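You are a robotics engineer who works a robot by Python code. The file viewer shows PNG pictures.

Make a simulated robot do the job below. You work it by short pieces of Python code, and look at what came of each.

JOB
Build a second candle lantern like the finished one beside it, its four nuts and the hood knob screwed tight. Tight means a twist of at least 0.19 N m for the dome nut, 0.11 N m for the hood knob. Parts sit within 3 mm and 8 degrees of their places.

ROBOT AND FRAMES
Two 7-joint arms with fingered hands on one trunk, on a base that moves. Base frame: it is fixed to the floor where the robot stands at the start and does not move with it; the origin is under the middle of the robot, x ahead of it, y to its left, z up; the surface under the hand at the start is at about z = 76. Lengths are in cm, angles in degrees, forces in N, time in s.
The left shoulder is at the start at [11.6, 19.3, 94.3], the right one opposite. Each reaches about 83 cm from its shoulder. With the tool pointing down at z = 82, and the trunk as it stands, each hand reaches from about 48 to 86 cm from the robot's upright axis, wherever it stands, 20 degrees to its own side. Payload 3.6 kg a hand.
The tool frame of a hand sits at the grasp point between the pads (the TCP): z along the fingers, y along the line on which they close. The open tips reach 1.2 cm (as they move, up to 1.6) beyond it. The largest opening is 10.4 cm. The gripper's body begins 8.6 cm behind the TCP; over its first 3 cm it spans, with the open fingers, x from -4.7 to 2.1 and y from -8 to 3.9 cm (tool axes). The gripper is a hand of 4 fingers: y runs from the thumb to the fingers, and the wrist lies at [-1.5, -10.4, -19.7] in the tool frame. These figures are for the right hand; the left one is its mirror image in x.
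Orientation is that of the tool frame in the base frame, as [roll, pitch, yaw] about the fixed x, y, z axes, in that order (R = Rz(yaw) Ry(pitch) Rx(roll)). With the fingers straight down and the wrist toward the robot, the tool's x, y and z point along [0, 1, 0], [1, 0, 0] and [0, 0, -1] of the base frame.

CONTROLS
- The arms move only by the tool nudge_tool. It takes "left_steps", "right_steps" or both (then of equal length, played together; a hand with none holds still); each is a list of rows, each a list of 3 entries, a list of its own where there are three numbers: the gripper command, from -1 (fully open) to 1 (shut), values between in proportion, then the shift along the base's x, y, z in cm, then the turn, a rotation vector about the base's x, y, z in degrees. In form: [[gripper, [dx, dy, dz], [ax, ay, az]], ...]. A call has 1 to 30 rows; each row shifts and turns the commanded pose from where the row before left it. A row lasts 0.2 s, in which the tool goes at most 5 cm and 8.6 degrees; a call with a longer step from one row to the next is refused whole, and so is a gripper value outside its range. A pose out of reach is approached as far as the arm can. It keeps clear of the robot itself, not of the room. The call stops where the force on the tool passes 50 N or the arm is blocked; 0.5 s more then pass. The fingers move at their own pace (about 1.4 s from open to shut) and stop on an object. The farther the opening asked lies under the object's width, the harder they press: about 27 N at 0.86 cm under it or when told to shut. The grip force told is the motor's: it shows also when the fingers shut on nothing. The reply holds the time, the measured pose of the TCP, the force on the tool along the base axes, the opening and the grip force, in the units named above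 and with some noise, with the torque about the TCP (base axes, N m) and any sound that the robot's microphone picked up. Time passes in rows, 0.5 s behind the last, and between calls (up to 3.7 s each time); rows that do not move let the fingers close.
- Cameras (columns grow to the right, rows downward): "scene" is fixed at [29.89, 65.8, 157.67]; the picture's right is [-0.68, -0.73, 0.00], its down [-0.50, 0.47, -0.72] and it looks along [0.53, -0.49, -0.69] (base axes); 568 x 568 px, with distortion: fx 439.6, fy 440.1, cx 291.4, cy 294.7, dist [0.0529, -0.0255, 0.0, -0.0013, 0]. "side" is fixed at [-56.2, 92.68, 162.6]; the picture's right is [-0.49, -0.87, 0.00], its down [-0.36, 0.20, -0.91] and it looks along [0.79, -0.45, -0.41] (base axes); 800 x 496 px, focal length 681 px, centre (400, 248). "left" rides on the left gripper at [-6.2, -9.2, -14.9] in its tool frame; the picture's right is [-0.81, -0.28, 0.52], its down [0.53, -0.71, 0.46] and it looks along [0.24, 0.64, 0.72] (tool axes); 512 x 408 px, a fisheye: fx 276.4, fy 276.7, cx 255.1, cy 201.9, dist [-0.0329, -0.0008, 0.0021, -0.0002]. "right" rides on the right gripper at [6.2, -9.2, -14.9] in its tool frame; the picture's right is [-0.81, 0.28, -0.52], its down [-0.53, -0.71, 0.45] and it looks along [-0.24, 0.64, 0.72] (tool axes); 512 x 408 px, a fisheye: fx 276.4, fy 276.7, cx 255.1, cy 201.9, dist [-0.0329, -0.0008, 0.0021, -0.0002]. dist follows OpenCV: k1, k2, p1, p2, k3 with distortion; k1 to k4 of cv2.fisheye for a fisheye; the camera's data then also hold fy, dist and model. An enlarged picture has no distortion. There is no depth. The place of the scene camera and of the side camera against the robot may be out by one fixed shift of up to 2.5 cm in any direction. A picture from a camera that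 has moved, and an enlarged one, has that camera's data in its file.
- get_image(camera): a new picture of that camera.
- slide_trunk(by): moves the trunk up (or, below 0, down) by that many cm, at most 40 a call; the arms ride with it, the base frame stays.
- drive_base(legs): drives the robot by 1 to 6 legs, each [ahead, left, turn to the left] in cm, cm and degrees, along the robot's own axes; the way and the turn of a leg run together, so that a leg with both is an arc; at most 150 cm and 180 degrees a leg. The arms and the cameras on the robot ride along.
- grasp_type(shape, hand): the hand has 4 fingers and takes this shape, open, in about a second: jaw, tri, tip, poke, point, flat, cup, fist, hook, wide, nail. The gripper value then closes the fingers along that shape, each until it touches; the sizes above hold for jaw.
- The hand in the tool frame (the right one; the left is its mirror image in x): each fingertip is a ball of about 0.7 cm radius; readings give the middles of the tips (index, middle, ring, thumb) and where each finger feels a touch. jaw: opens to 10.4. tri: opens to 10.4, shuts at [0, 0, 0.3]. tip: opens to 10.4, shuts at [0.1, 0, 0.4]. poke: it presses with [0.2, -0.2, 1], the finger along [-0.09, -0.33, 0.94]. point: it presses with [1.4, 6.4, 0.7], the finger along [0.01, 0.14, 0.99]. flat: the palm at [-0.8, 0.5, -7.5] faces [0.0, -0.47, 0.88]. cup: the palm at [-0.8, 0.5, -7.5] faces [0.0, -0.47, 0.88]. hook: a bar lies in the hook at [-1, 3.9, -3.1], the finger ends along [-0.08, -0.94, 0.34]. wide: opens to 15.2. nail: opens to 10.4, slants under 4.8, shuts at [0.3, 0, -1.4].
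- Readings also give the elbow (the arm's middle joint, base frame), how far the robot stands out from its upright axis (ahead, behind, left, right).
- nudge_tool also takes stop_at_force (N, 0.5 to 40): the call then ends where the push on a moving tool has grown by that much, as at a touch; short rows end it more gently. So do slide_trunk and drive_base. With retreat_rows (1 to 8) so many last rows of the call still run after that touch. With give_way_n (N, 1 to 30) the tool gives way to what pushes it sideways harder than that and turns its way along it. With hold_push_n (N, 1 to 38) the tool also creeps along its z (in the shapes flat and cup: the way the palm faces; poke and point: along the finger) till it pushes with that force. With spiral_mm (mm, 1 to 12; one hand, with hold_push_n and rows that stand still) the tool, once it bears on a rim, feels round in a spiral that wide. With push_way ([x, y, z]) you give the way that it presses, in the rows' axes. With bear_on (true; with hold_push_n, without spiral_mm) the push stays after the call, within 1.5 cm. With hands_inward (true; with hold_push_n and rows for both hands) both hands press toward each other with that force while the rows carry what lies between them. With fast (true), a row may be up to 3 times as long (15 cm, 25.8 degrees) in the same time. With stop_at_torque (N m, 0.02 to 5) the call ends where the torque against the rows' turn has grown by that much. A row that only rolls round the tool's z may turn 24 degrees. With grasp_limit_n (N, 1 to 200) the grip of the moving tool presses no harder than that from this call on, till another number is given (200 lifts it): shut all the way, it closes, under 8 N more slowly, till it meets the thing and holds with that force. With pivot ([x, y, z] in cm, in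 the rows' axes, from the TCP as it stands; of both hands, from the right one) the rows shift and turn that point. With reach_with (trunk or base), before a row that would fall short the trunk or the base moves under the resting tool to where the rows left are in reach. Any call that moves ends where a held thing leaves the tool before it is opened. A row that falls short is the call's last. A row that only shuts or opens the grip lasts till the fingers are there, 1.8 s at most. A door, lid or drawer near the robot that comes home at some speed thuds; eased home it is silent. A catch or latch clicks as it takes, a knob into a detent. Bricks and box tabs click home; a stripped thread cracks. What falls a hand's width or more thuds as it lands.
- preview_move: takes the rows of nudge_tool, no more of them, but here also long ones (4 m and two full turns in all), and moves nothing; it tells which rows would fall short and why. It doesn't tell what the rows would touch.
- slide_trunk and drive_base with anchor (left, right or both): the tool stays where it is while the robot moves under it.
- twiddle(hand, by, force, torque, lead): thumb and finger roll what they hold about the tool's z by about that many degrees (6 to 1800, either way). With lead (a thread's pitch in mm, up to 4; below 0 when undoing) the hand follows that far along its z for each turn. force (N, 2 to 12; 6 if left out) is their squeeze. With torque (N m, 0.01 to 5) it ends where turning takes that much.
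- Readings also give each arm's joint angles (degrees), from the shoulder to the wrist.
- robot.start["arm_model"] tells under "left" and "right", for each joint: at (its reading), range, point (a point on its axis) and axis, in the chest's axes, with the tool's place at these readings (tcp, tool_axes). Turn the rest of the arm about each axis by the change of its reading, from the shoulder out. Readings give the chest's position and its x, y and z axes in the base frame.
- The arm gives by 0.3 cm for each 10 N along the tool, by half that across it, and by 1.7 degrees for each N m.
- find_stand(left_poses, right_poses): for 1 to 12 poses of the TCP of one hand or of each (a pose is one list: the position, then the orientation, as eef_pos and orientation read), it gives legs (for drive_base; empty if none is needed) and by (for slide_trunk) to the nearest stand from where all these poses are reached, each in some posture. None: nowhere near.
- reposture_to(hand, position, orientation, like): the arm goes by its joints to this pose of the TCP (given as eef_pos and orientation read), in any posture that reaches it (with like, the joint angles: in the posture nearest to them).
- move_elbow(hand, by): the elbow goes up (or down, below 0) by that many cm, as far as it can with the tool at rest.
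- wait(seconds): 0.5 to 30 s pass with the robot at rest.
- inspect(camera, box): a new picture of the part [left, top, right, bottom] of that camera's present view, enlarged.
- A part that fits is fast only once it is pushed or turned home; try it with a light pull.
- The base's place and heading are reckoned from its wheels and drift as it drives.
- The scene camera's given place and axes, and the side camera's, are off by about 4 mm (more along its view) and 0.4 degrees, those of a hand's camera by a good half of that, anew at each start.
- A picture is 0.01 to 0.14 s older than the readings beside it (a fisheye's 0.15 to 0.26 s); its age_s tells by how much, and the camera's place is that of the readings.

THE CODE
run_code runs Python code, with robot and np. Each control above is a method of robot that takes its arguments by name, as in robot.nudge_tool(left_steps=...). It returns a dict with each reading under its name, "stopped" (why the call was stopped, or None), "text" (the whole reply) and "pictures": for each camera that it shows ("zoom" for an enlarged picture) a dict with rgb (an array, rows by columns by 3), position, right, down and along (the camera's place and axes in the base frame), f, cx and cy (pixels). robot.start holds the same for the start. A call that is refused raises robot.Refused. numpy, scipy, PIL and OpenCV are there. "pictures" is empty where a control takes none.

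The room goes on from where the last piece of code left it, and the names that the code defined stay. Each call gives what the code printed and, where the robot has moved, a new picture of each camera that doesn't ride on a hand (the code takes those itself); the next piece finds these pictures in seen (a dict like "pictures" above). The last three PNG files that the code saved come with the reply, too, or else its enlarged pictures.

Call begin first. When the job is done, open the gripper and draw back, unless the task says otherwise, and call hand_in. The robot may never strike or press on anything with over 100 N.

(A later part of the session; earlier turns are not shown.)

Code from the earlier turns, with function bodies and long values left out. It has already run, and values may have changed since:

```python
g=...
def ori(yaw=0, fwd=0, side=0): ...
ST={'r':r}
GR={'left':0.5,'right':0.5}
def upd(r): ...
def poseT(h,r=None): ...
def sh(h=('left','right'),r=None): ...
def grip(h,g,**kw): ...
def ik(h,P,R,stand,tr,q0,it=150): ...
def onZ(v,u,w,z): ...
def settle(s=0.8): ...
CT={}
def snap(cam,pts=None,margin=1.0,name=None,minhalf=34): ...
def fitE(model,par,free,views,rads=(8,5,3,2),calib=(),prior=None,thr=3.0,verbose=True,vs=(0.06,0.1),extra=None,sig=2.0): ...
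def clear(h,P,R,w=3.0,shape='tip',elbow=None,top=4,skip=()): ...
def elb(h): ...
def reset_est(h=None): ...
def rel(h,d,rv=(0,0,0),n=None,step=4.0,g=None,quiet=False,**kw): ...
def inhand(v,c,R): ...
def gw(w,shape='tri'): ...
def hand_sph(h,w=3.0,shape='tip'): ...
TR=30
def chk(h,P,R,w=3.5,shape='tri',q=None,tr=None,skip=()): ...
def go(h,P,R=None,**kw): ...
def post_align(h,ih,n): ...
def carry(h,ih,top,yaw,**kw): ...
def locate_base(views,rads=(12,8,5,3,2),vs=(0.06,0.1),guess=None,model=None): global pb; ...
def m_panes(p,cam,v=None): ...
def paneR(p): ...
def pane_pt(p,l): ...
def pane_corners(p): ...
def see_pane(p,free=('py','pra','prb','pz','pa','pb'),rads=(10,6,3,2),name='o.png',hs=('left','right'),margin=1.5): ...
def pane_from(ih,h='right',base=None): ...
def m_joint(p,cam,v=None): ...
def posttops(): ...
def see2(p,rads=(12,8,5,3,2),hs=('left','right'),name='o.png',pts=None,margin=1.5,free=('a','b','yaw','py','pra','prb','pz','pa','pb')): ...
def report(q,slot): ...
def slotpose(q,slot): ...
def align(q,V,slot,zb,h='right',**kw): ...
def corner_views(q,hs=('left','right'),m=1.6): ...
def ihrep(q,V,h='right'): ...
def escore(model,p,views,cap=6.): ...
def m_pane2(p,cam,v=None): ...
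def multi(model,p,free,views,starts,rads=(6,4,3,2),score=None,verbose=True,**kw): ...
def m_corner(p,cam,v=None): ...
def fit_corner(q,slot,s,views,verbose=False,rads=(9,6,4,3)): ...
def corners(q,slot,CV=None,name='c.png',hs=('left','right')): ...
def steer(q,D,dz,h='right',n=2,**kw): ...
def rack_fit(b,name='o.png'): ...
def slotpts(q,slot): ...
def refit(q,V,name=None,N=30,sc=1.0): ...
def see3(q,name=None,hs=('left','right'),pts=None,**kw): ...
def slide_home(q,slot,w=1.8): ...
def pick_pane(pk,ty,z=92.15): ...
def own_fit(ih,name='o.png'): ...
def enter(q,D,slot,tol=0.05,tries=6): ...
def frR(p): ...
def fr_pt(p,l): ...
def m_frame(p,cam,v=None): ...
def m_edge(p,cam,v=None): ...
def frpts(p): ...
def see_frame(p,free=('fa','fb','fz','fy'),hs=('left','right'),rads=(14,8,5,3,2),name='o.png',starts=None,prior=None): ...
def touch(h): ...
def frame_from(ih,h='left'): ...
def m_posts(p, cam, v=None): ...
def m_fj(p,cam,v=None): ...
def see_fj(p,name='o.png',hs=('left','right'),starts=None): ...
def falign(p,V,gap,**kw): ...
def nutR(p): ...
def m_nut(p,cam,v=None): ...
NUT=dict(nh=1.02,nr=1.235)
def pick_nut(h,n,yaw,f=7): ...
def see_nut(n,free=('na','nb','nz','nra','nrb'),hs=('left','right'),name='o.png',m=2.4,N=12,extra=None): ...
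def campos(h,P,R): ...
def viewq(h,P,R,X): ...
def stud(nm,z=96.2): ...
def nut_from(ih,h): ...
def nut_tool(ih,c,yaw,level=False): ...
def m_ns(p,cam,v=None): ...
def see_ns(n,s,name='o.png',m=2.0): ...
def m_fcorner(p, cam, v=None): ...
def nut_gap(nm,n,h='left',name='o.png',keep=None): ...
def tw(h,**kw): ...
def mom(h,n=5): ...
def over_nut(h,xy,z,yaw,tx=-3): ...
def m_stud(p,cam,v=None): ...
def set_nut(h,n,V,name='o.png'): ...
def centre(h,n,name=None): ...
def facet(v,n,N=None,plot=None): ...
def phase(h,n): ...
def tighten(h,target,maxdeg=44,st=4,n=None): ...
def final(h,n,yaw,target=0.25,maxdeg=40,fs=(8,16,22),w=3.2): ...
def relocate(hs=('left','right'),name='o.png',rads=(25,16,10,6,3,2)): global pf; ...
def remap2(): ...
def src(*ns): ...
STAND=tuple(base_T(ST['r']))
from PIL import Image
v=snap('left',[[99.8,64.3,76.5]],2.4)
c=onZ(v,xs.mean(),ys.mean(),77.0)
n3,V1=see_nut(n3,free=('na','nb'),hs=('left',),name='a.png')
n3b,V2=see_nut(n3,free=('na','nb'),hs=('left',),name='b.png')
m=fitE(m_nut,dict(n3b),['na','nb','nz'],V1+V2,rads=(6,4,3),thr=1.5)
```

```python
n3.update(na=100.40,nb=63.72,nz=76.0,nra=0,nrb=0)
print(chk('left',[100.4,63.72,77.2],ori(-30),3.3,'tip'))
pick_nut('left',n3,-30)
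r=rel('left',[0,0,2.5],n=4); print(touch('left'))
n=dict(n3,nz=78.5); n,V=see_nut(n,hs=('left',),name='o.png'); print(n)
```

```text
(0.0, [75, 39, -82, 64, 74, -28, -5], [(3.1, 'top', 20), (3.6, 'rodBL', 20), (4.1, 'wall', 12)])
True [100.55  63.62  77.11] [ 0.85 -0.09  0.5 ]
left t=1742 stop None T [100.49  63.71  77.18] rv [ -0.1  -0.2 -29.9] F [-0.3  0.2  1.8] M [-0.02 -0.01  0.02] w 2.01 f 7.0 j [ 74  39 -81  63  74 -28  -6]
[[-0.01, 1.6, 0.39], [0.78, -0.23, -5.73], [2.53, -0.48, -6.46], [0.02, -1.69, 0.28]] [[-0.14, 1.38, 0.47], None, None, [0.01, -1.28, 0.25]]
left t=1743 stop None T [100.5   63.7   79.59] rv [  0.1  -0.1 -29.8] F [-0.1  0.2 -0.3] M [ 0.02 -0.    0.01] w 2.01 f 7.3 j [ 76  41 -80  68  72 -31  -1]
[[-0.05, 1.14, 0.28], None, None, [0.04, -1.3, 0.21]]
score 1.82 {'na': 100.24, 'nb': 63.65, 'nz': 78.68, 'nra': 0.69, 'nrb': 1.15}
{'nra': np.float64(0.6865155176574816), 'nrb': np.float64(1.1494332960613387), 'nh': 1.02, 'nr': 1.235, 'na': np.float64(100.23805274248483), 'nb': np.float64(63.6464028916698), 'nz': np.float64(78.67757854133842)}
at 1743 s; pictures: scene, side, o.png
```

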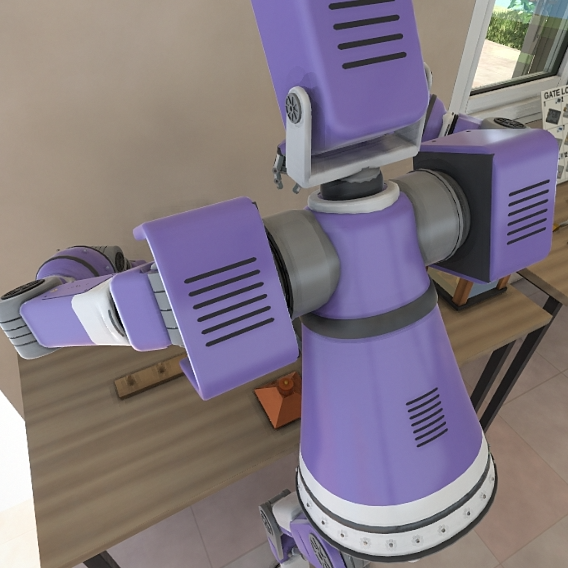

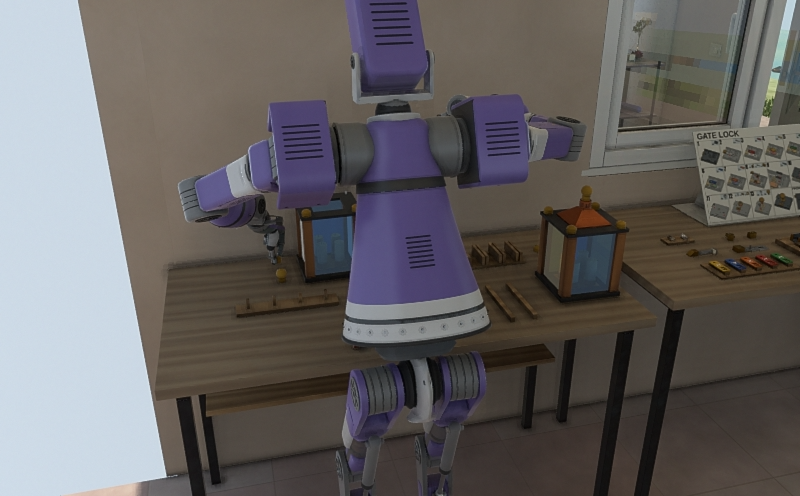

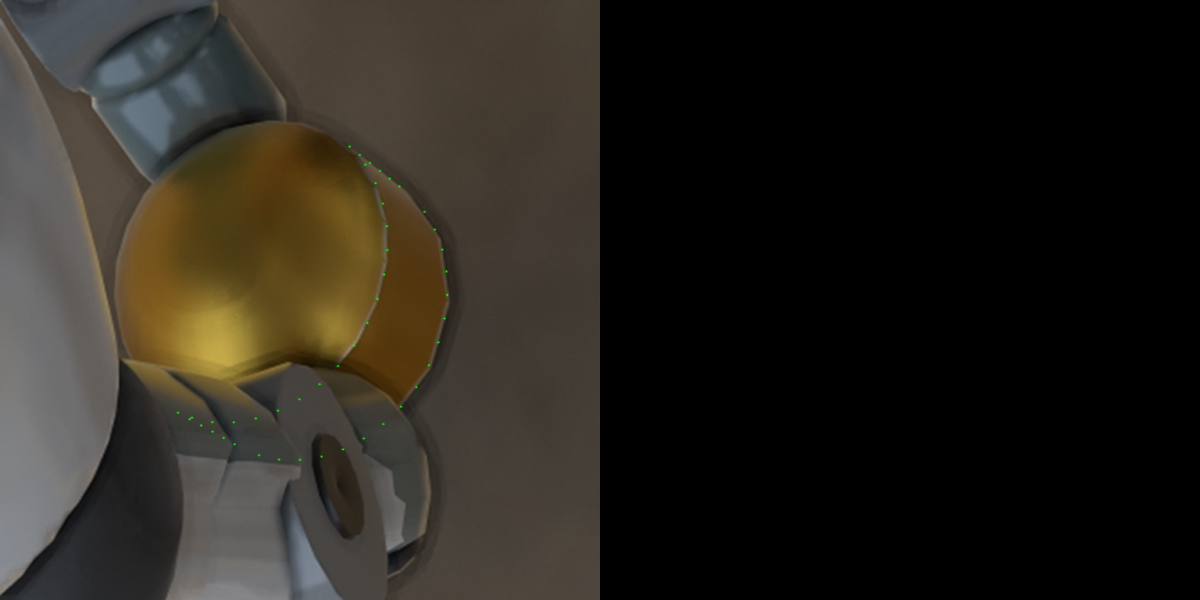

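```python
n=dict(n3,nz=78.45); n,V=see_nut(n,free=('na','nb'),hs=('left',),name=None)
ihn=inhand(V[0],[n['na'],n['nb'],n['nz']],nutR(n)); print(ihn[0])
go('left',[99.5,65.5,84],ori(-30),step=1.2); go('left',[99,65.5,103],ori(-30),step=1.5); print(touch('left'))
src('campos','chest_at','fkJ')
PL,RL=nut_tool(ihn,stud('BL',98.4),62); e,q,el=ik('left',PL,RL,STAND,TR,[96,16,-81,64,40,-100,107]); print(e,q,el)
def armsph(h,P,R,el,w=3,shape='tip'):
    S=hand_sph(h,w,shape); C=S[:,:3]@R.T+P; rad=S[:,3]; wr=C[6]; d=np.array(el)-wr; d/=np.linalg.norm(d)
    ex=[(5,4),(9,6.3),(13,7),(17,6),(23,4.5),(29,5.5)]
    return np.vstack([C]+[wr+d*a for a,_ in ex]),np.r_[rad,[b for _,b in ex]]
def armgap(A,B): return float((np.linalg.norm(A[0][:,None]-B[0][None],axis=2)-A[1][:,None]-B[1][None]).min())
AL=armsph('left',PL,RL,el)
res=[]
for P in [(88,40,101),(90,36,103),(92,38,101),(86,36,98),(84,42,96),(86,44,100),(88,32,100),(84,48,98)]:
  for yaw in(0,20,40):
    for fwd in(15,30,45):
      for side in(0,20):
        R=ori(yaw,fwd,side); e,q,el2=ik('right',P,R,STAND,TR,ST['r']['right_joint angles'],60)
        if e>0.1: continue
        c=clear('right',np.array(P,float),R,2,'tip',el2,1)[0][0]; gp=armgap(AL,armsph('right',np.array(P,float),R,el2))
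        cp=campos('right',np.array(P,float),R); d=stud('BL',97)-cp; D=np.linalg.norm(d); l=(R@CT['right'][1]).T@d/D
        if c>3 and gp>4 and l[2]>0.75: res.append((round(D+0.3*np.degrees(np.arcsin(-d[2]/D))+0.1*np.degrees(np.arctan2(d[1],d[0])),1),P,yaw,fwd,side,c,round(gp,1),viewq('right',np.array(P,float),R,stud('BL',97)),q.astype(int).tolist()))
for x in sorted(res)[:14]: print(x)
```

```text
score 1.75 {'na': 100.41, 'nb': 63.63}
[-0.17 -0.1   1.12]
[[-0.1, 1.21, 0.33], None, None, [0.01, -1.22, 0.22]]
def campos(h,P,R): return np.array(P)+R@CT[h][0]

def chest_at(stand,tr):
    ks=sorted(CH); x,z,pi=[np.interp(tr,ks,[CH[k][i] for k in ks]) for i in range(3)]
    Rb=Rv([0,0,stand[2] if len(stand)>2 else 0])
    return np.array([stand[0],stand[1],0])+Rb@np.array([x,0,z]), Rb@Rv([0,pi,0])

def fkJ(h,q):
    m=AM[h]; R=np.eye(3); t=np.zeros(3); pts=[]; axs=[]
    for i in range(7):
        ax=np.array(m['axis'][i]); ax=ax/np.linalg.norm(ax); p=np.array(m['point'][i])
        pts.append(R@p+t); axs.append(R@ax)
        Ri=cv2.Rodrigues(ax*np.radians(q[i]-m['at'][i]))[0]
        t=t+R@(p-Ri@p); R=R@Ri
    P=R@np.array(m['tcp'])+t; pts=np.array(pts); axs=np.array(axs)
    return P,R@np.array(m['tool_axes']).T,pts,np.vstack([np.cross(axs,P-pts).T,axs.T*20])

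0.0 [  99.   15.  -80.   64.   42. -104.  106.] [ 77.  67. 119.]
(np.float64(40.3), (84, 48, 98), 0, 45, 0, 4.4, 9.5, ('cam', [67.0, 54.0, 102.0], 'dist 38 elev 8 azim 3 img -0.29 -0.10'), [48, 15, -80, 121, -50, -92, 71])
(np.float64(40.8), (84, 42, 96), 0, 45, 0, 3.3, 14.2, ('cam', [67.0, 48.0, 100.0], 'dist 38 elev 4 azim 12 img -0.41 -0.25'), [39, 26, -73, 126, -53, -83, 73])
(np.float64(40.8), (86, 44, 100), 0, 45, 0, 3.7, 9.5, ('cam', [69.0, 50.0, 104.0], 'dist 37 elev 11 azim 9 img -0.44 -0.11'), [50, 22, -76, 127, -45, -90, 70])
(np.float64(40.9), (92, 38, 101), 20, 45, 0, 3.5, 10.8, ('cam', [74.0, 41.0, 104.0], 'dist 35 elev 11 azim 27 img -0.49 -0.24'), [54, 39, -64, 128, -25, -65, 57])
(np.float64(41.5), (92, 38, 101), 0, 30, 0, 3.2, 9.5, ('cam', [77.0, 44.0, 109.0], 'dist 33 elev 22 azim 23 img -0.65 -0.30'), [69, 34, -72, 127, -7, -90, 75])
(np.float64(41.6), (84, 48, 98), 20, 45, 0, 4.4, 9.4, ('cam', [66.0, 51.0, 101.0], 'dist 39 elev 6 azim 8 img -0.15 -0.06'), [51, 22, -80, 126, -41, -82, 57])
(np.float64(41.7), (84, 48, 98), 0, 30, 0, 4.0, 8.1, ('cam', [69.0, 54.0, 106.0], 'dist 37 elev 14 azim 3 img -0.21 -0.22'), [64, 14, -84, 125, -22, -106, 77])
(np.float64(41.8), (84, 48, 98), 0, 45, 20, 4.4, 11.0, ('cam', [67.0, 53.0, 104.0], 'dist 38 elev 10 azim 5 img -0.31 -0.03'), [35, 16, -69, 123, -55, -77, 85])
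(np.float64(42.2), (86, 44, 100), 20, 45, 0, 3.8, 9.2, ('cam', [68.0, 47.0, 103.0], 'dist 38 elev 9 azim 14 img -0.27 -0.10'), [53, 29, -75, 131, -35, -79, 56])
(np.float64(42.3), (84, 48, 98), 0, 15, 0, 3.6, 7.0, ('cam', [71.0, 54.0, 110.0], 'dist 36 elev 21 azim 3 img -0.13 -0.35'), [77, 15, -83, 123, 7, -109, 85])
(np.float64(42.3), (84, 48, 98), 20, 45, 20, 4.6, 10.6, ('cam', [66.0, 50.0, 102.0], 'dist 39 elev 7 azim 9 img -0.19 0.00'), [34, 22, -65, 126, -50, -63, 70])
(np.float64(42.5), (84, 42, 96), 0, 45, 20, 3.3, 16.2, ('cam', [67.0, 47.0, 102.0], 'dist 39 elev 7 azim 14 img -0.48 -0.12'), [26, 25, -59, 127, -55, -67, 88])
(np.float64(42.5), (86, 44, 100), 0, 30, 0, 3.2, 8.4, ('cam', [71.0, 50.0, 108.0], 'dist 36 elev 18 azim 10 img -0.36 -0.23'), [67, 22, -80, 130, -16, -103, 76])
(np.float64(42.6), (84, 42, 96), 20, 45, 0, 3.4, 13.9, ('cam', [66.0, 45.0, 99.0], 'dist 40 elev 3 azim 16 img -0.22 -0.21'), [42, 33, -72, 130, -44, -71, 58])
at 1748 s; pictures: scene, side, 2664_zoom.png
```

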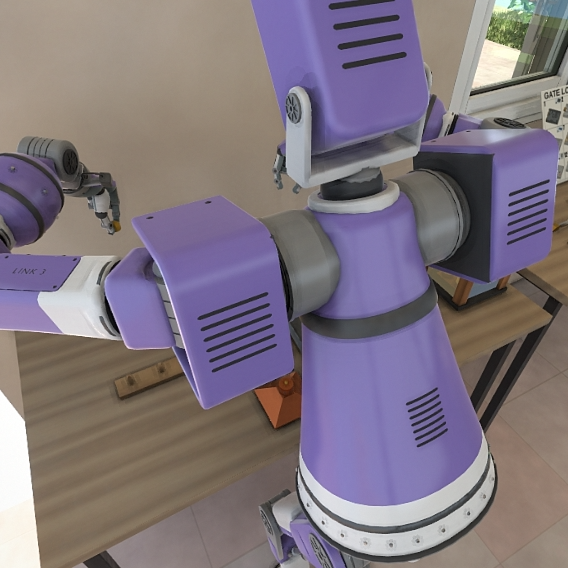

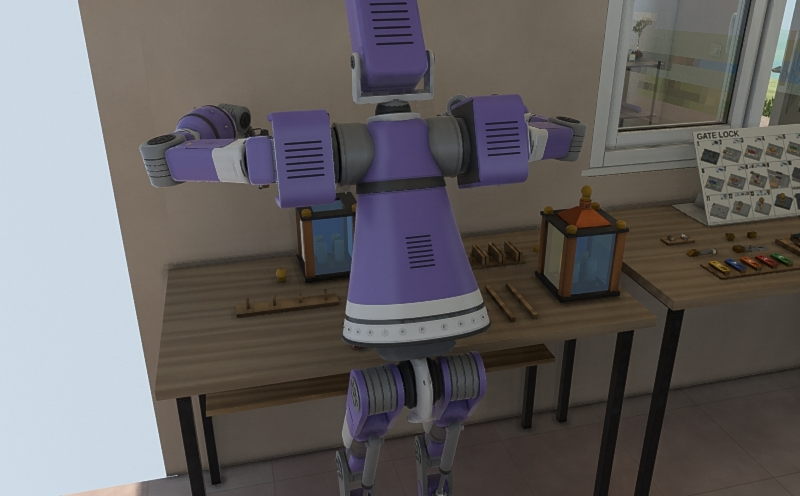

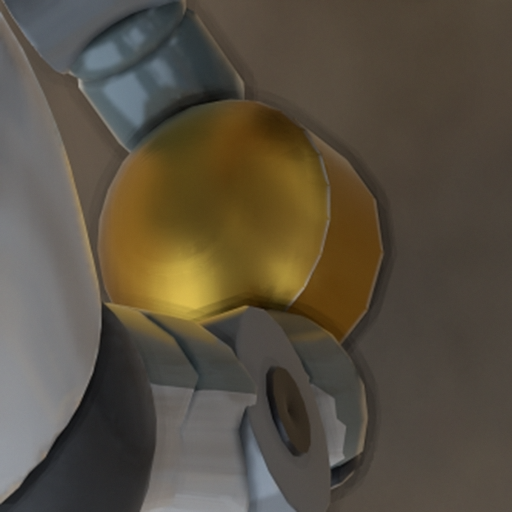

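```python
P0,R0=poseT('left'); PL,RL=nut_tool(ihn,stud('BL',98.4),60)
Pm=np.array([98.5,57,103])
for t in np.linspace(0,1,7):
    print(t,chk('left',P0+(Pm-P0)*t,ori(-30+90*t),2.2,'tip'))
go('left',Pm,ori(60),step=1.2,astep=5); print(touch('left')); sh('left'); print(elb('left'))
go('left',PL+[0,0,1.5],RL,step=1.0); go('left',PL,RL,step=0.7); sh('left'); print(touch('left'),elb('left'))
go('right',[85,38,102],ori(15,20,0)); go('right',[84,46,99],ori(0,35,0),step=2.5); settle(0.6); sh('right'); print(elb('right'))
n=nut_from(ihn,'left'); n,V=see_ns(n,stud('BL',96.2)); print(n)
```

```text
0.0 (0.01, [95, 57, -73, 94, 78, -58, 7], [(5.6, 'wall', 12), (8.7, 'rodBL', 24), (9.3, 'top', 24)])
0.16666666666666666 (0.0, [96, 55, -75, 100, 64, -63, 33], [(6.1, 'wall', 12), (7.9, 'rodBL', 24), (8.6, 'top', 24)])
0.3333333333333333 (0.0, [97, 51, -76, 103, 53, -72, 54], [(6.6, 'wall', 26), (7.2, 'rodBL', 24), (8.1, 'top', 24)])
0.5 (0.0, [98, 46, -77, 103, 47, -84, 72], [(6.7, 'rodBL', 24), (6.7, 'wall', 26), (7.3, 'top', 23)])
0.6666666666666666 (0.01, [98, 39, -77, 100, 44, -96, 86], [(6.2, 'rodBL', 24), (6.8, 'top', 23), (6.9, 'rodFL', 23)])
0.8333333333333333 (0.0, [98, 32, -77, 95, 44, -106, 99], [(5.9, 'rodBL', 24), (6.6, 'top', 23), (6.9, 'rodFL', 23)])
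1.0 (0.0, [101, 25, -80, 87, 47, -113, 113], [(5.8, 'rodBL', 24), (6.6, 'top', 24), (7.1, 'rodFL', 23)])
[[-0.05, 1.23, 0.31], None, None, [0.02, -1.21, 0.19]]
left t=1752 stop None T [ 98.47  57.01 102.98] rv [-0.1  0.1 59.9] F [-0.3  0.3 -0.7] M [ 0.02 -0.01 -0.01] w 1.98 f 6.9 j [ 102   25  -83   87   50 -111  114]
[ 75.37  72.8  121.09]
left t=1755 stop None T [104.15  56.27  99.37] rv [-0.1 -0.1 59.8] F [-0.1 -0.3 -0.8] M [-0.03  0.    0.01] w 1.98 f 6.5 j [103  16 -89  66  49 -99 108]
[[-0.1, 1.27, 0.36], None, None, [-0.07, -1.19, 0.25]] [ 77.06  68.16 121.12]
right t=1758 stop None T [83.92 45.98 98.89] rv [  0.  -35.    0.1] F [0.7 0.3 1.1] M [ 0.    0.   -0.01] w 2.07 f 0.1 j [  70   19  -91  128  -24 -107   83]
[ 69.31  15.89 104.82]
score 2.01 {'na': 104.32, 'nb': 56.01, 'nz': 98.2, 'nra': -0.57, 'nrb': -0.03}
na=104.319(0.07) nb=56.000(0.06) nz=98.205(0.07) nra=-0.530(0.58) nrb=-0.218(0.65) sa=104.452(0.07) sb=55.968(0.06) sz=95.934(0.07) | n,med [(51, 0.52), (54, 0.38)]
  nut-stud -0.133 0.032 gap 2.27
{'nra': np.float64(-0.5297962137691209), 'nrb': np.float64(-0.218456499059152), 'nh': 1.02, 'nr': 1.235, 'na': np.float64(104.31935660847138), 'nb': np.float64(56.00021574896426), 'nz': np.float64(98.2053883492311), 'sa': np.float64(104.45221089853985), 'sb': np.float64(55.9677364951707), 'sz': np.float64(95.93387416560557)}
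at 1758 s; pictures: scene, side, o.png
```

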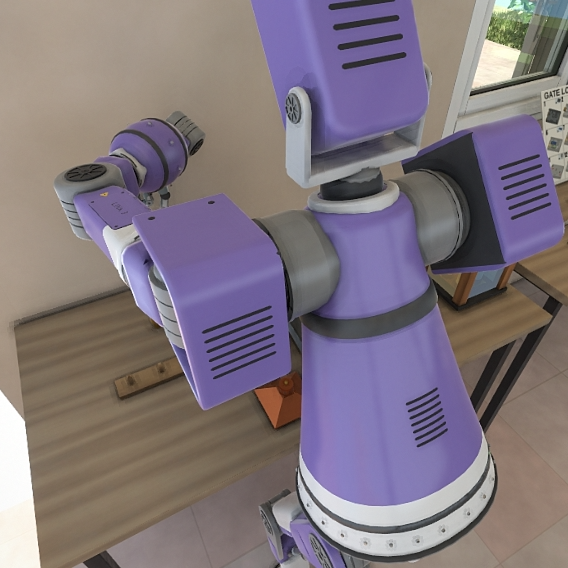

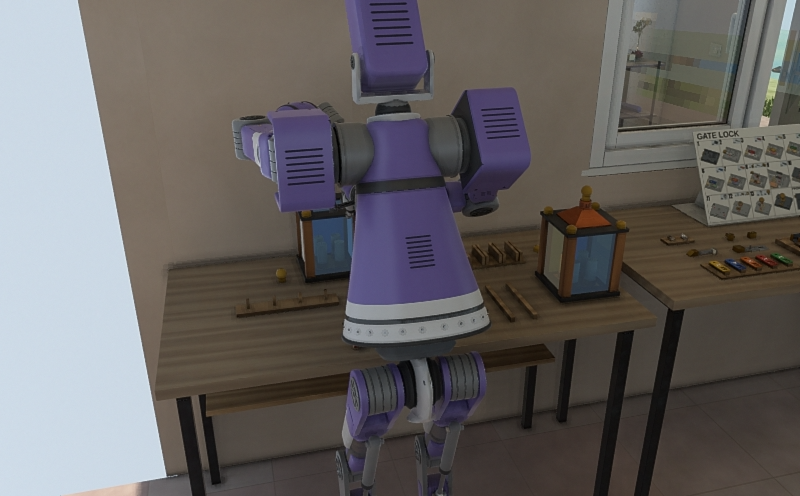

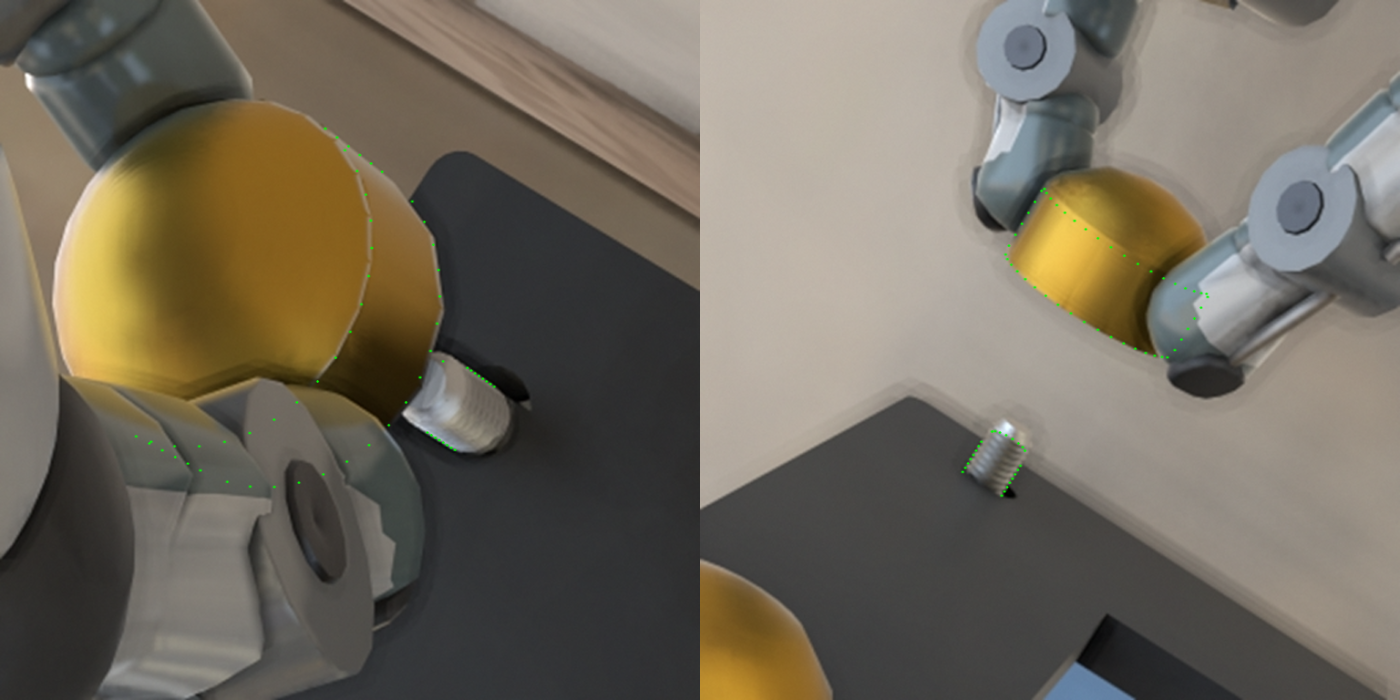

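```python
ihn=inhand(V[0],[n['na'],n['nb'],n['nz']],nutR(n)); print(ihn[0])
n['sz']=96.1
n,s=set_nut('left',n,V); print(n)
```

```text
[-0.16 -0.02  1.21]
score 2.13 {'na': 104.52, 'nb': 55.96, 'nz': 96.94, 'nra': -1.08, 'nrb': -1.32}
left over [-0.07  0.01  0.  ]
left t=1763 stop stopped in row 15 (left hand): the force on the tool changed by as much as was asked; the commanded pose now lies on the row's line, as far along as the tool got T [104.36  56.08  96.84] rv [-0.1 -0.1 59.8] F [ 0.5 -0.8  0.1] M [ 0.07 -0.02  0.03] w 1.99 f 7.3 j [101  16 -89  64  48 -97 109]
(array([ 0.18, -0.68,  0.3 ]), array([-0.01, -0.  ,  0.02])) [[-0.1, 1.23, 0.31], None, None, [-0.02, -1.21, 0.19]]
score 2.20 {'na': 104.5, 'nb': 55.99, 'nz': 95.7, 'nra': -0.89, 'nrb': -0.74}
nut - stud 0.04939295181139869 0.026439705117304868 -0.3996798800256727
{'nra': np.float64(-0.886174821225094), 'nrb': np.float64(-0.7416660126216696), 'nh': 1.02, 'nr': 1.235, 'na': np.float64(104.50160385035124), 'nb': np.float64(55.994176200288), 'nz': np.float64(95.70032011997432), 'sa': np.float64(104.45221089853985), 'sb': np.float64(55.9677364951707), 'sz': 96.1}
at 1764 s; pictures: scene, side, o.png
```

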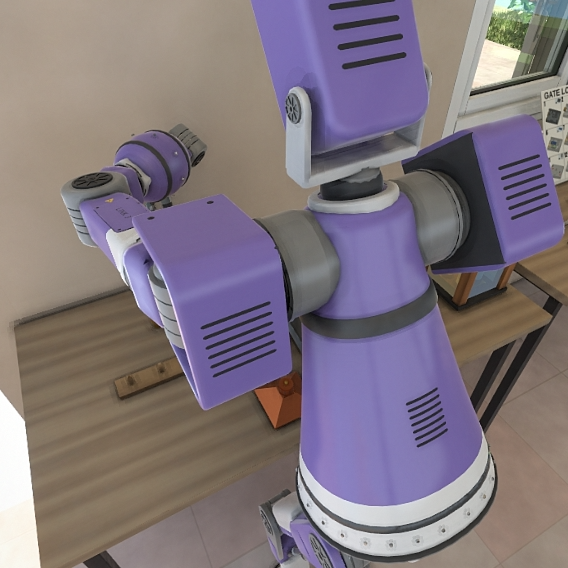

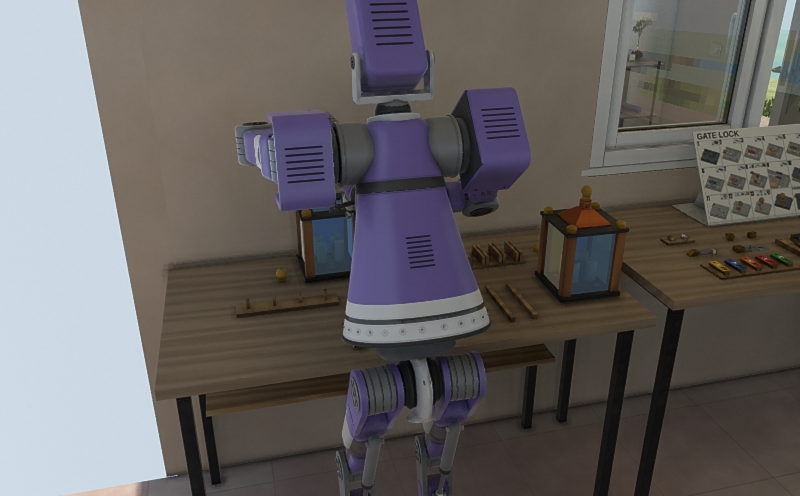

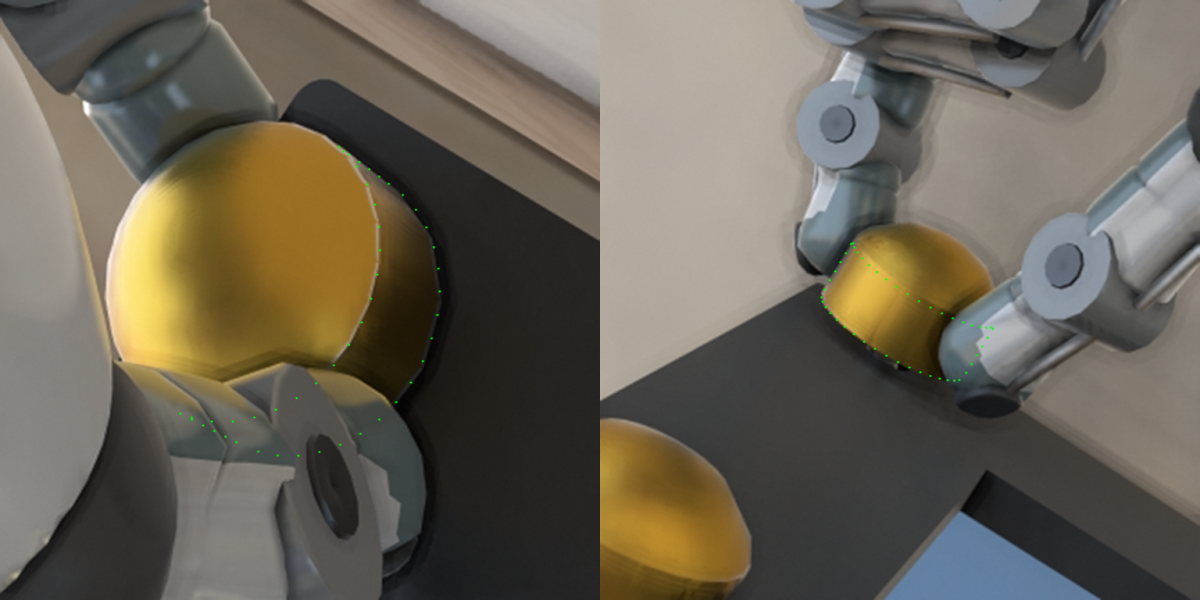

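```python
m0,_=nut_gap('BL',n,h='right',name='a.png'); print(m0)
r=tw('left',by=360,force=6,torque=0.1,lead=1.0)
m1,_=nut_gap('BL',dict(m0,nz=m0['nz']-0.05),h='right',name='b.png'); print(m1)
```

```text
{'nra': 0, 'nrb': 0, 'nh': 1.02, 'nr': 1.235, 'na': np.float64(104.50339826216282), 'nb': np.float64(55.98001815687824), 'nz': np.float64(95.64313948249244), 'sa': np.float64(104.45221089853985), 'sb': np.float64(55.9677364951707), 'sz': 96.1}
fingers rolled: 359.0 | strokes: 12
left t=1789 stop None T [104.33  55.96  96.77] rv [-0.2 -0.1 59.8] F [-0.3  0.4  0.8] M [-0.02 -0.01  0.02] w 2.86 f 0.1 j [100  16 -89  64  48 -97 109]
{'nra': 0, 'nrb': 0, 'nh': 1.02, 'nr': 1.235, 'na': np.float64(104.50463997689697), 'nb': np.float64(55.97458929559866), 'nz': np.float64(95.51459350051218), 'sa': np.float64(104.45221089853985), 'sb': np.float64(55.9677364951707), 'sz': 96.1}
at 1789 s; pictures: scene, side, a.png, b.png
```

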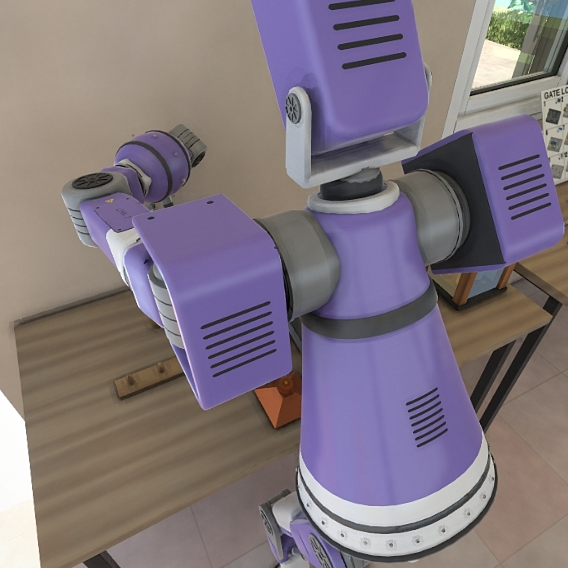

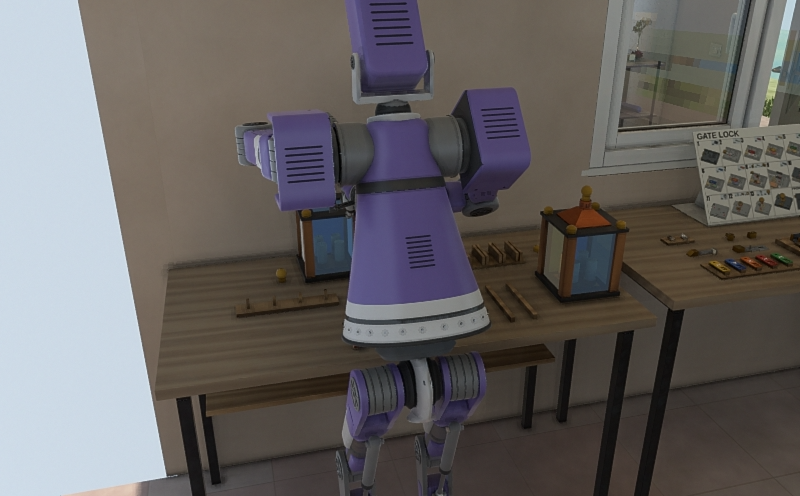

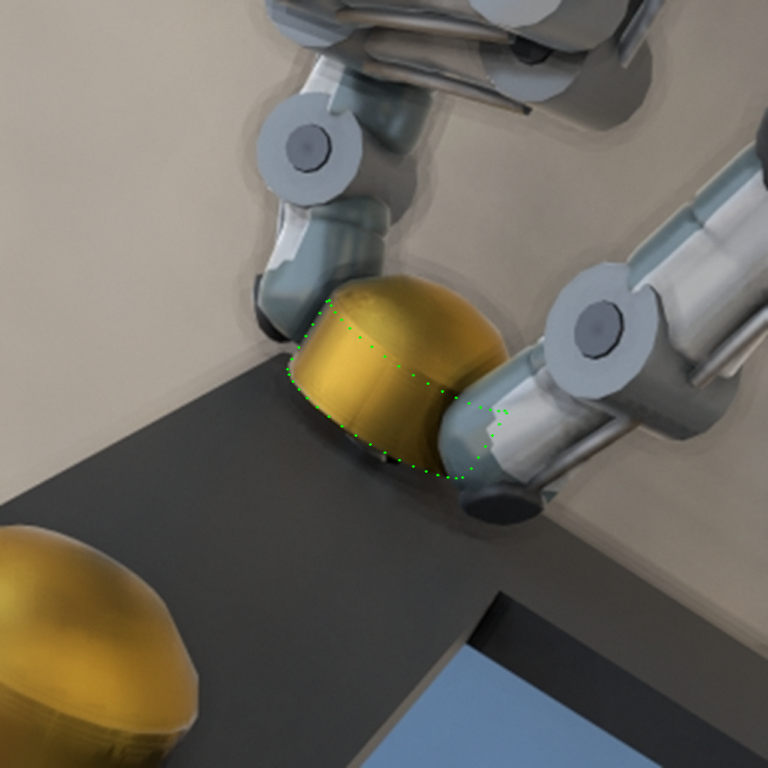

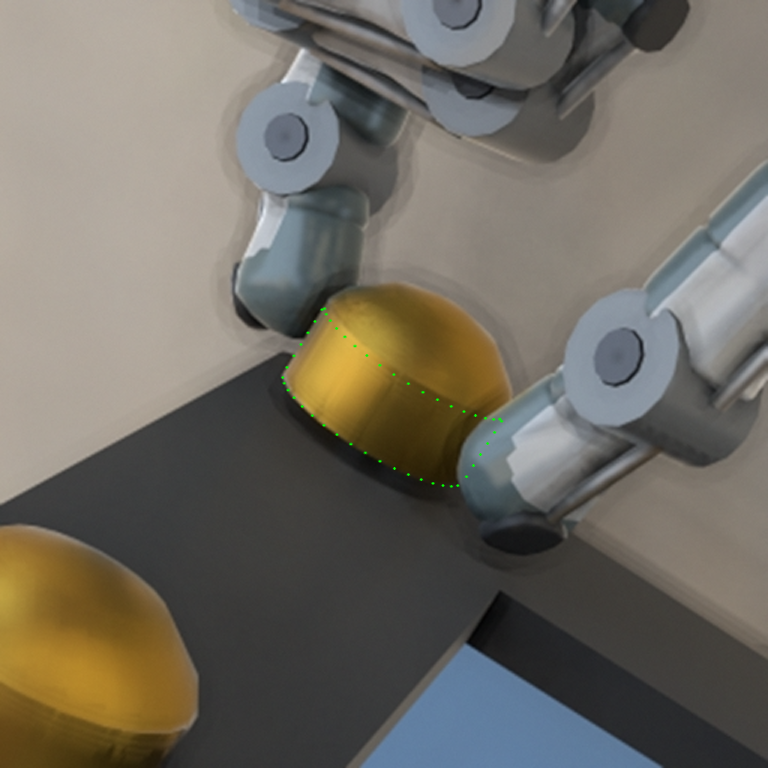

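```python
for y in(60,45,30,15,0): print(y,chk('left',[104.35,55.96,96.5],ori(y),2.9,'tip',skip=('rodBL','top')))
r=tw('left',by=1080,force=6,torque=0.1,lead=1.0)
m1,_=nut_gap('BL',dict(m1,nz=95.35),h='right',name='b.png'); print(m1)
```

```text
60 (0.0, [100, 15, -89, 64, 48, -97, 109], [(2.2, 'wall', 20), (8.8, 'rodBR', 22), (9.8, 'rodFL', 32)])
45 (0.0, [101, 21, -91, 73, 46, -89, 100], [(1.6, 'wall', 26), (9.3, 'rodFL', 22), (9.4, 'rodBR', 22)])
30 (0.0, [101, 27, -92, 79, 46, -81, 89], [(1.1, 'wall', 26), (8.8, 'rodFL', 22), (10.1, 'rodBR', 22)])
15 (0.0, [101, 31, -92, 83, 47, -71, 77], [(0.8, 'wall', 26), (8.5, 'rodFL', 22), (10.9, 'rodBR', 22)])
0 (0.0, [102, 35, -93, 84, 52, -61, 61], [(0.7, 'wall', 26), (8.4, 'rodFL', 22), (11.5, 'rodBR', 24)])
fingers rolled: 893.0 | strokes: 24 | stopped: the twist at the wrist rose to the torque asked for
left t=1848 stop the twist at the wrist rose to the torque asked for T [104.31  56.29  96.55] rv [-0.1 -0.5 41.2] F [0.1 0.8 0.2] M [-0.01 -0.01 -0.01] w 2.8 f 0.1 j [ 99  23 -88  76  44 -88  97]
{'nra': 0, 'nrb': 0, 'nh': 1.02, 'nr': 1.235, 'na': np.float64(104.50743360120312), 'nb': np.float64(55.98694070529035), 'nz': np.float64(95.35646930462144), 'sa': np.float64(104.45221089853985), 'sb': np.float64(55.9677364951707), 'sz': 96.1}
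at 1849 s; pictures: scene, side, b.png
```

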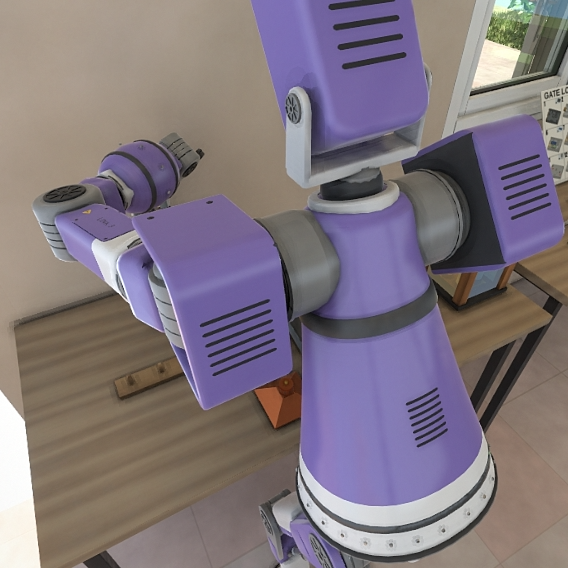

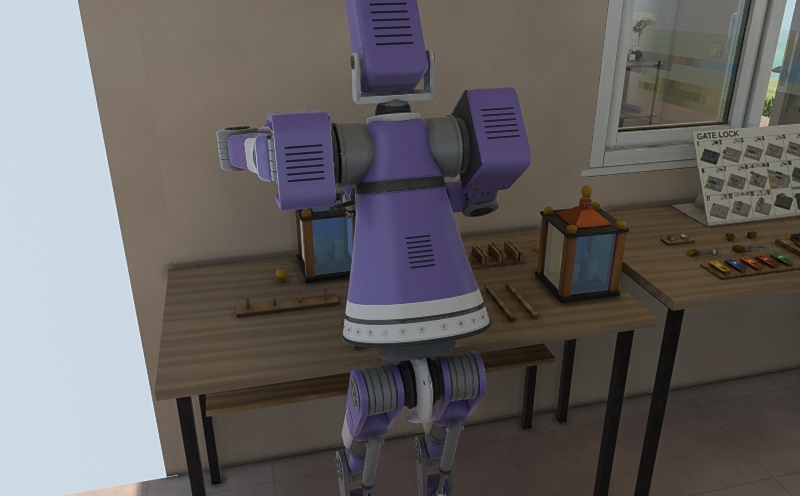

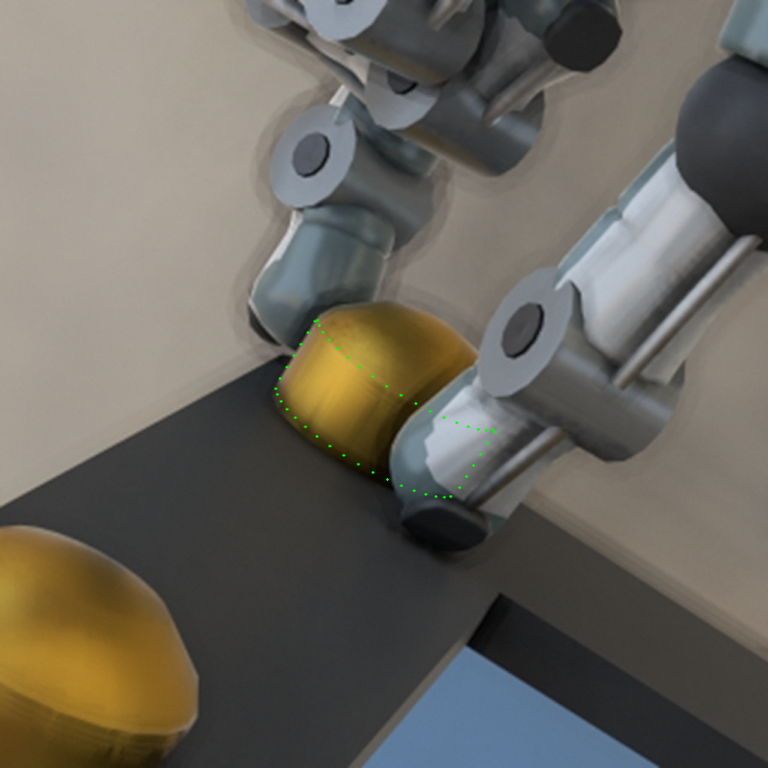

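```python
rel('left',[0,0,3],n=3,quiet=True); go('left',[98.5,56,102],ori(55),step=2)
upd(robot.grasp_type(shape='tri',hand='left')); GR['left']=-1; reset_est('left'); grip('left',gw(3.2))
n=dict(m1,nz=95.3); P,R=over_nut('left',[n['na'],n['nb']],99.5,60,-1); go('left',P,R,step=1.5); settle(0.5)
print(chk('left',P-[0,0,3],R,3.2,'tri',skip=('rodBL','top')))
P,R=over_nut('left',[n['na'],n['nb']],97.6,60,-1); go('left',P,R,step=0.7)
t,n=final('left',n,60,target=0.25,maxdeg=26); print(t,n)
nut_gap('BL',n,h='right',name='b.png')[0]
```

```text
(0.0, [100, 15, -88, 63, 45, -97, 109], [(1.6, 'wall', 26), (8.8, 'rodBR', 21), (9.9, 'rodFL', 33)])
score 2.12 {'na': 104.5, 'nb': 55.96, 'nz': 95.38}
nut in tool [-0.11 -0.05  0.85] shift [ 0.01 -0.15  0.  ]
phase before 2.8(0.005,169)
touch down True [104.51  55.95  96.58] None
score 2.16 {'na': 104.48, 'nb': 55.94, 'nz': 95.37}
nut in tool [-0.01  0.04  0.58] shift [-0.03 -0.03  0.  ]
8 N [ 0.2  0.7 -0.4] [-0.02 -0.01 -0.02] [[-0.64, 1.09, 0.23], [0.58, 1.19, 0.39], None, [0.07, -1.17, 0.15]]
16 N [ 1.4 -1.4 -0.5] [ 0.03 -0.03  0.02] [[-0.64, 1.0, 0.43], [0.54, 1.26, 0.25], None, [0.18, -1.18, 0.24]]
22 N [-0.1 -0.5  0. ] [-0.06 -0.    0.02] [[-0.69, 0.97, 0.31], [0.34, 1.22, 0.38], None, [-0.36, -2.19, 1.2]]
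bad grip
None {'nra': 0, 'nrb': 0, 'nh': 1.02, 'nr': 1.235, 'na': np.float64(104.48217430643912), 'nb': np.float64(55.94477507359674), 'nz': np.float64(95.36539663565883), 'sa': np.float64(104.45221089853985), 'sb': np.float64(55.9677364951707), 'sz': 96.1}
at 1868 s; pictures: scene, side, b.png
```

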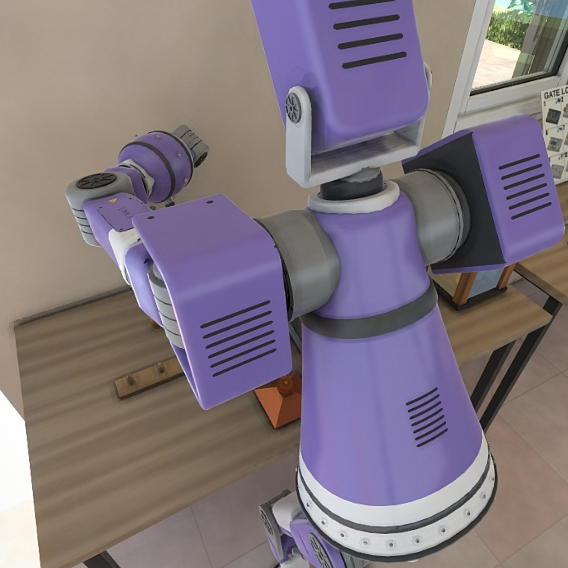

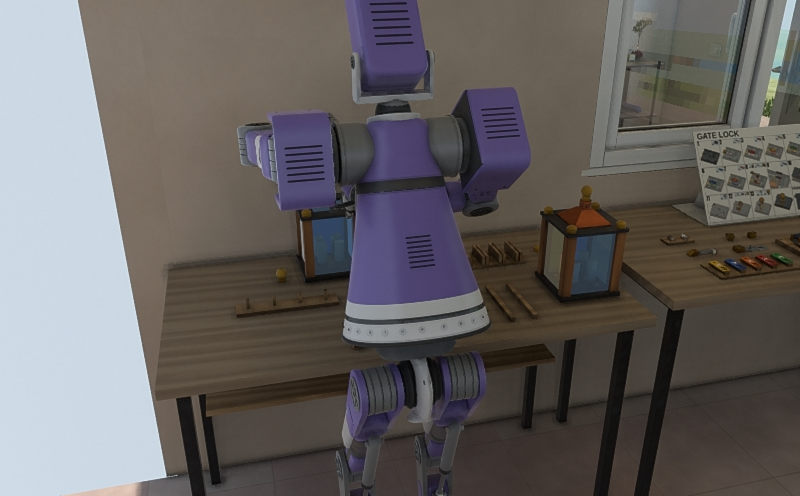

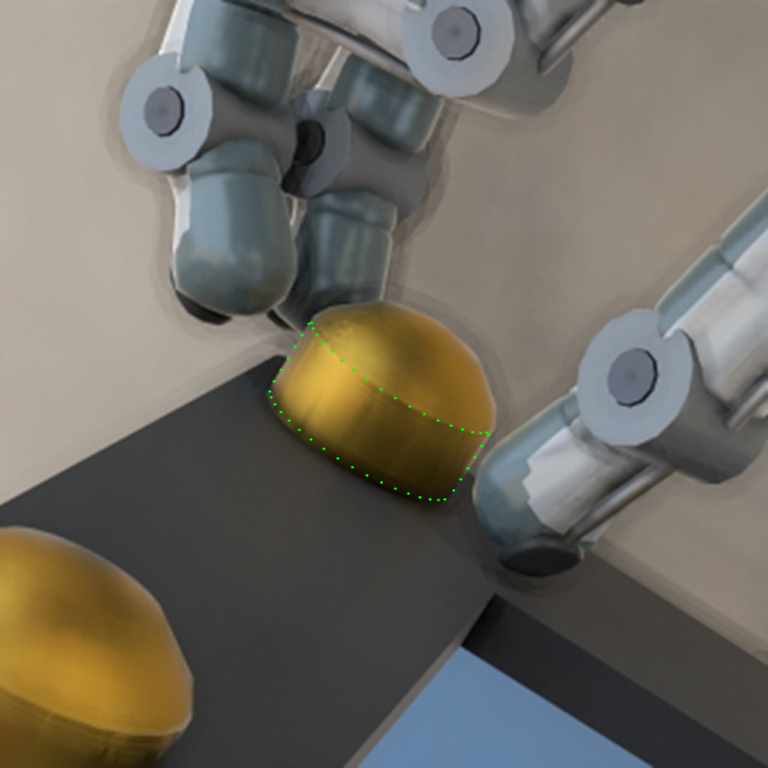

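```python
rel('left',[0,0,0.06],n=1,quiet=True); settle(0.5)
for f in (8,15,21):
    grip('left',1,grasp_limit_n=f); F,M=mom('left',2); T=touch('left'); print(f,'N',F.round(1),M.round(2),T,poseT('left')[0])
ok=T and T[0] and T[1] and T[3] and np.linalg.norm(F)<5
if ok:
    t=tighten('left',0.25,26,n=n)
grip('left',gw(3.2)); settle(0.5); print('released',phase('left',n)); sh('left')
nut_gap('BL',n,h='right',name='b.png')[0]
```

```text
8 N [ 1.   0.3 -0.2] [ 0.  0. -0.] [[-0.59, 1.14, 0.39], [0.68, 1.14, 0.4], None, [0.08, -1.22, 0.25]] [104.4   55.95  96.75]
15 N [0.5 0.3 0.5] [-0.02  0.02  0.02] [[-0.64, 1.1, 0.29], [0.7, 1.19, 0.35], None, [0.03, -1.19, 0.33]] [104.4   55.9   96.69]
21 N [ 0.3 -0.3 -0.2] [-0.03 -0.01 -0.01] [[-0.65, 1.1, 0.28], [0.72, 1.23, 0.31], None, [0.06, -1.18, 0.32]] [104.39  55.89  96.69]
phase 2.8(0.005,88)
4 deg  Mz 0.033 (0.03) F [-0.1 -0.2 -0.2] z 96.69 [[-0.65, 1.06, 0.35], [0.66, 1.14, 0.35], [-0.01, -1.13, 0.2]] ph 3.8(0.007,86)  []
8 deg  Mz 0.100 (0.12) F [-2.6  0.7  0.2] z 96.75 [[-0.68, 1.03, 0.25], [0.72, 1.21, 0.31], [0.04, -1.01, 0.24]] ph 1.8(0.008,81)  []
12 deg  Mz 0.100 (0.11) F [-0.2 -0.3 -1.7] z 96.72 [[-0.59, 1.08, 0.27], [0.7, 1.2, 0.26], [-0.02, -1.16, 0.36]] ph 11.5(0.007,88)  []
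16 deg  Mz 0.110 (0.10) F [ 0.6 -1.1 -1. ] z 96.80 [[-0.62, 1.11, 0.27], [0.64, 1.28, 0.35], [-0.02, -1.08, 0.32]] ph 11.2(0.005,88)  []
20 deg  Mz 0.127 (0.09) F [-0.6  0.3  0.3] z 96.76 [[-0.62, 1.15, 0.18], [0.68, 1.21, 0.38], [-0.04, -1.09, 0.29]] ph 9.8(0.004,86)  []
24 deg  Mz 0.113 (0.16) F [ 0.1 -0.   0.2] z 96.82 [[-0.68, 0.97, 0.38], [0.69, 1.14, 0.36], [0.01, -1.22, 0.32]] ph 8.2(0.005,82)  []
28 deg  Mz 0.017 (0.04) F [ 0.6 -1.1  8.3] z 97.11 [[-0.56, 0.88, 0.67], [0.61, 1.1, 0.78], [0.09, -0.97, 0.54]] ph 7.2(0.005,83)  []
released 7.5(0.006,170)
left t=1896 stop None T [104.42  55.9   97.33] rv [-0.1 -1.1 32.2] F [0.3 0.6 0. ] M [ 0.01 -0.02  0.  ] w 3.54 f 0.0 j [100  26 -89  79  44 -83  91]
at 1896 s; pictures: scene, side, b.png
```

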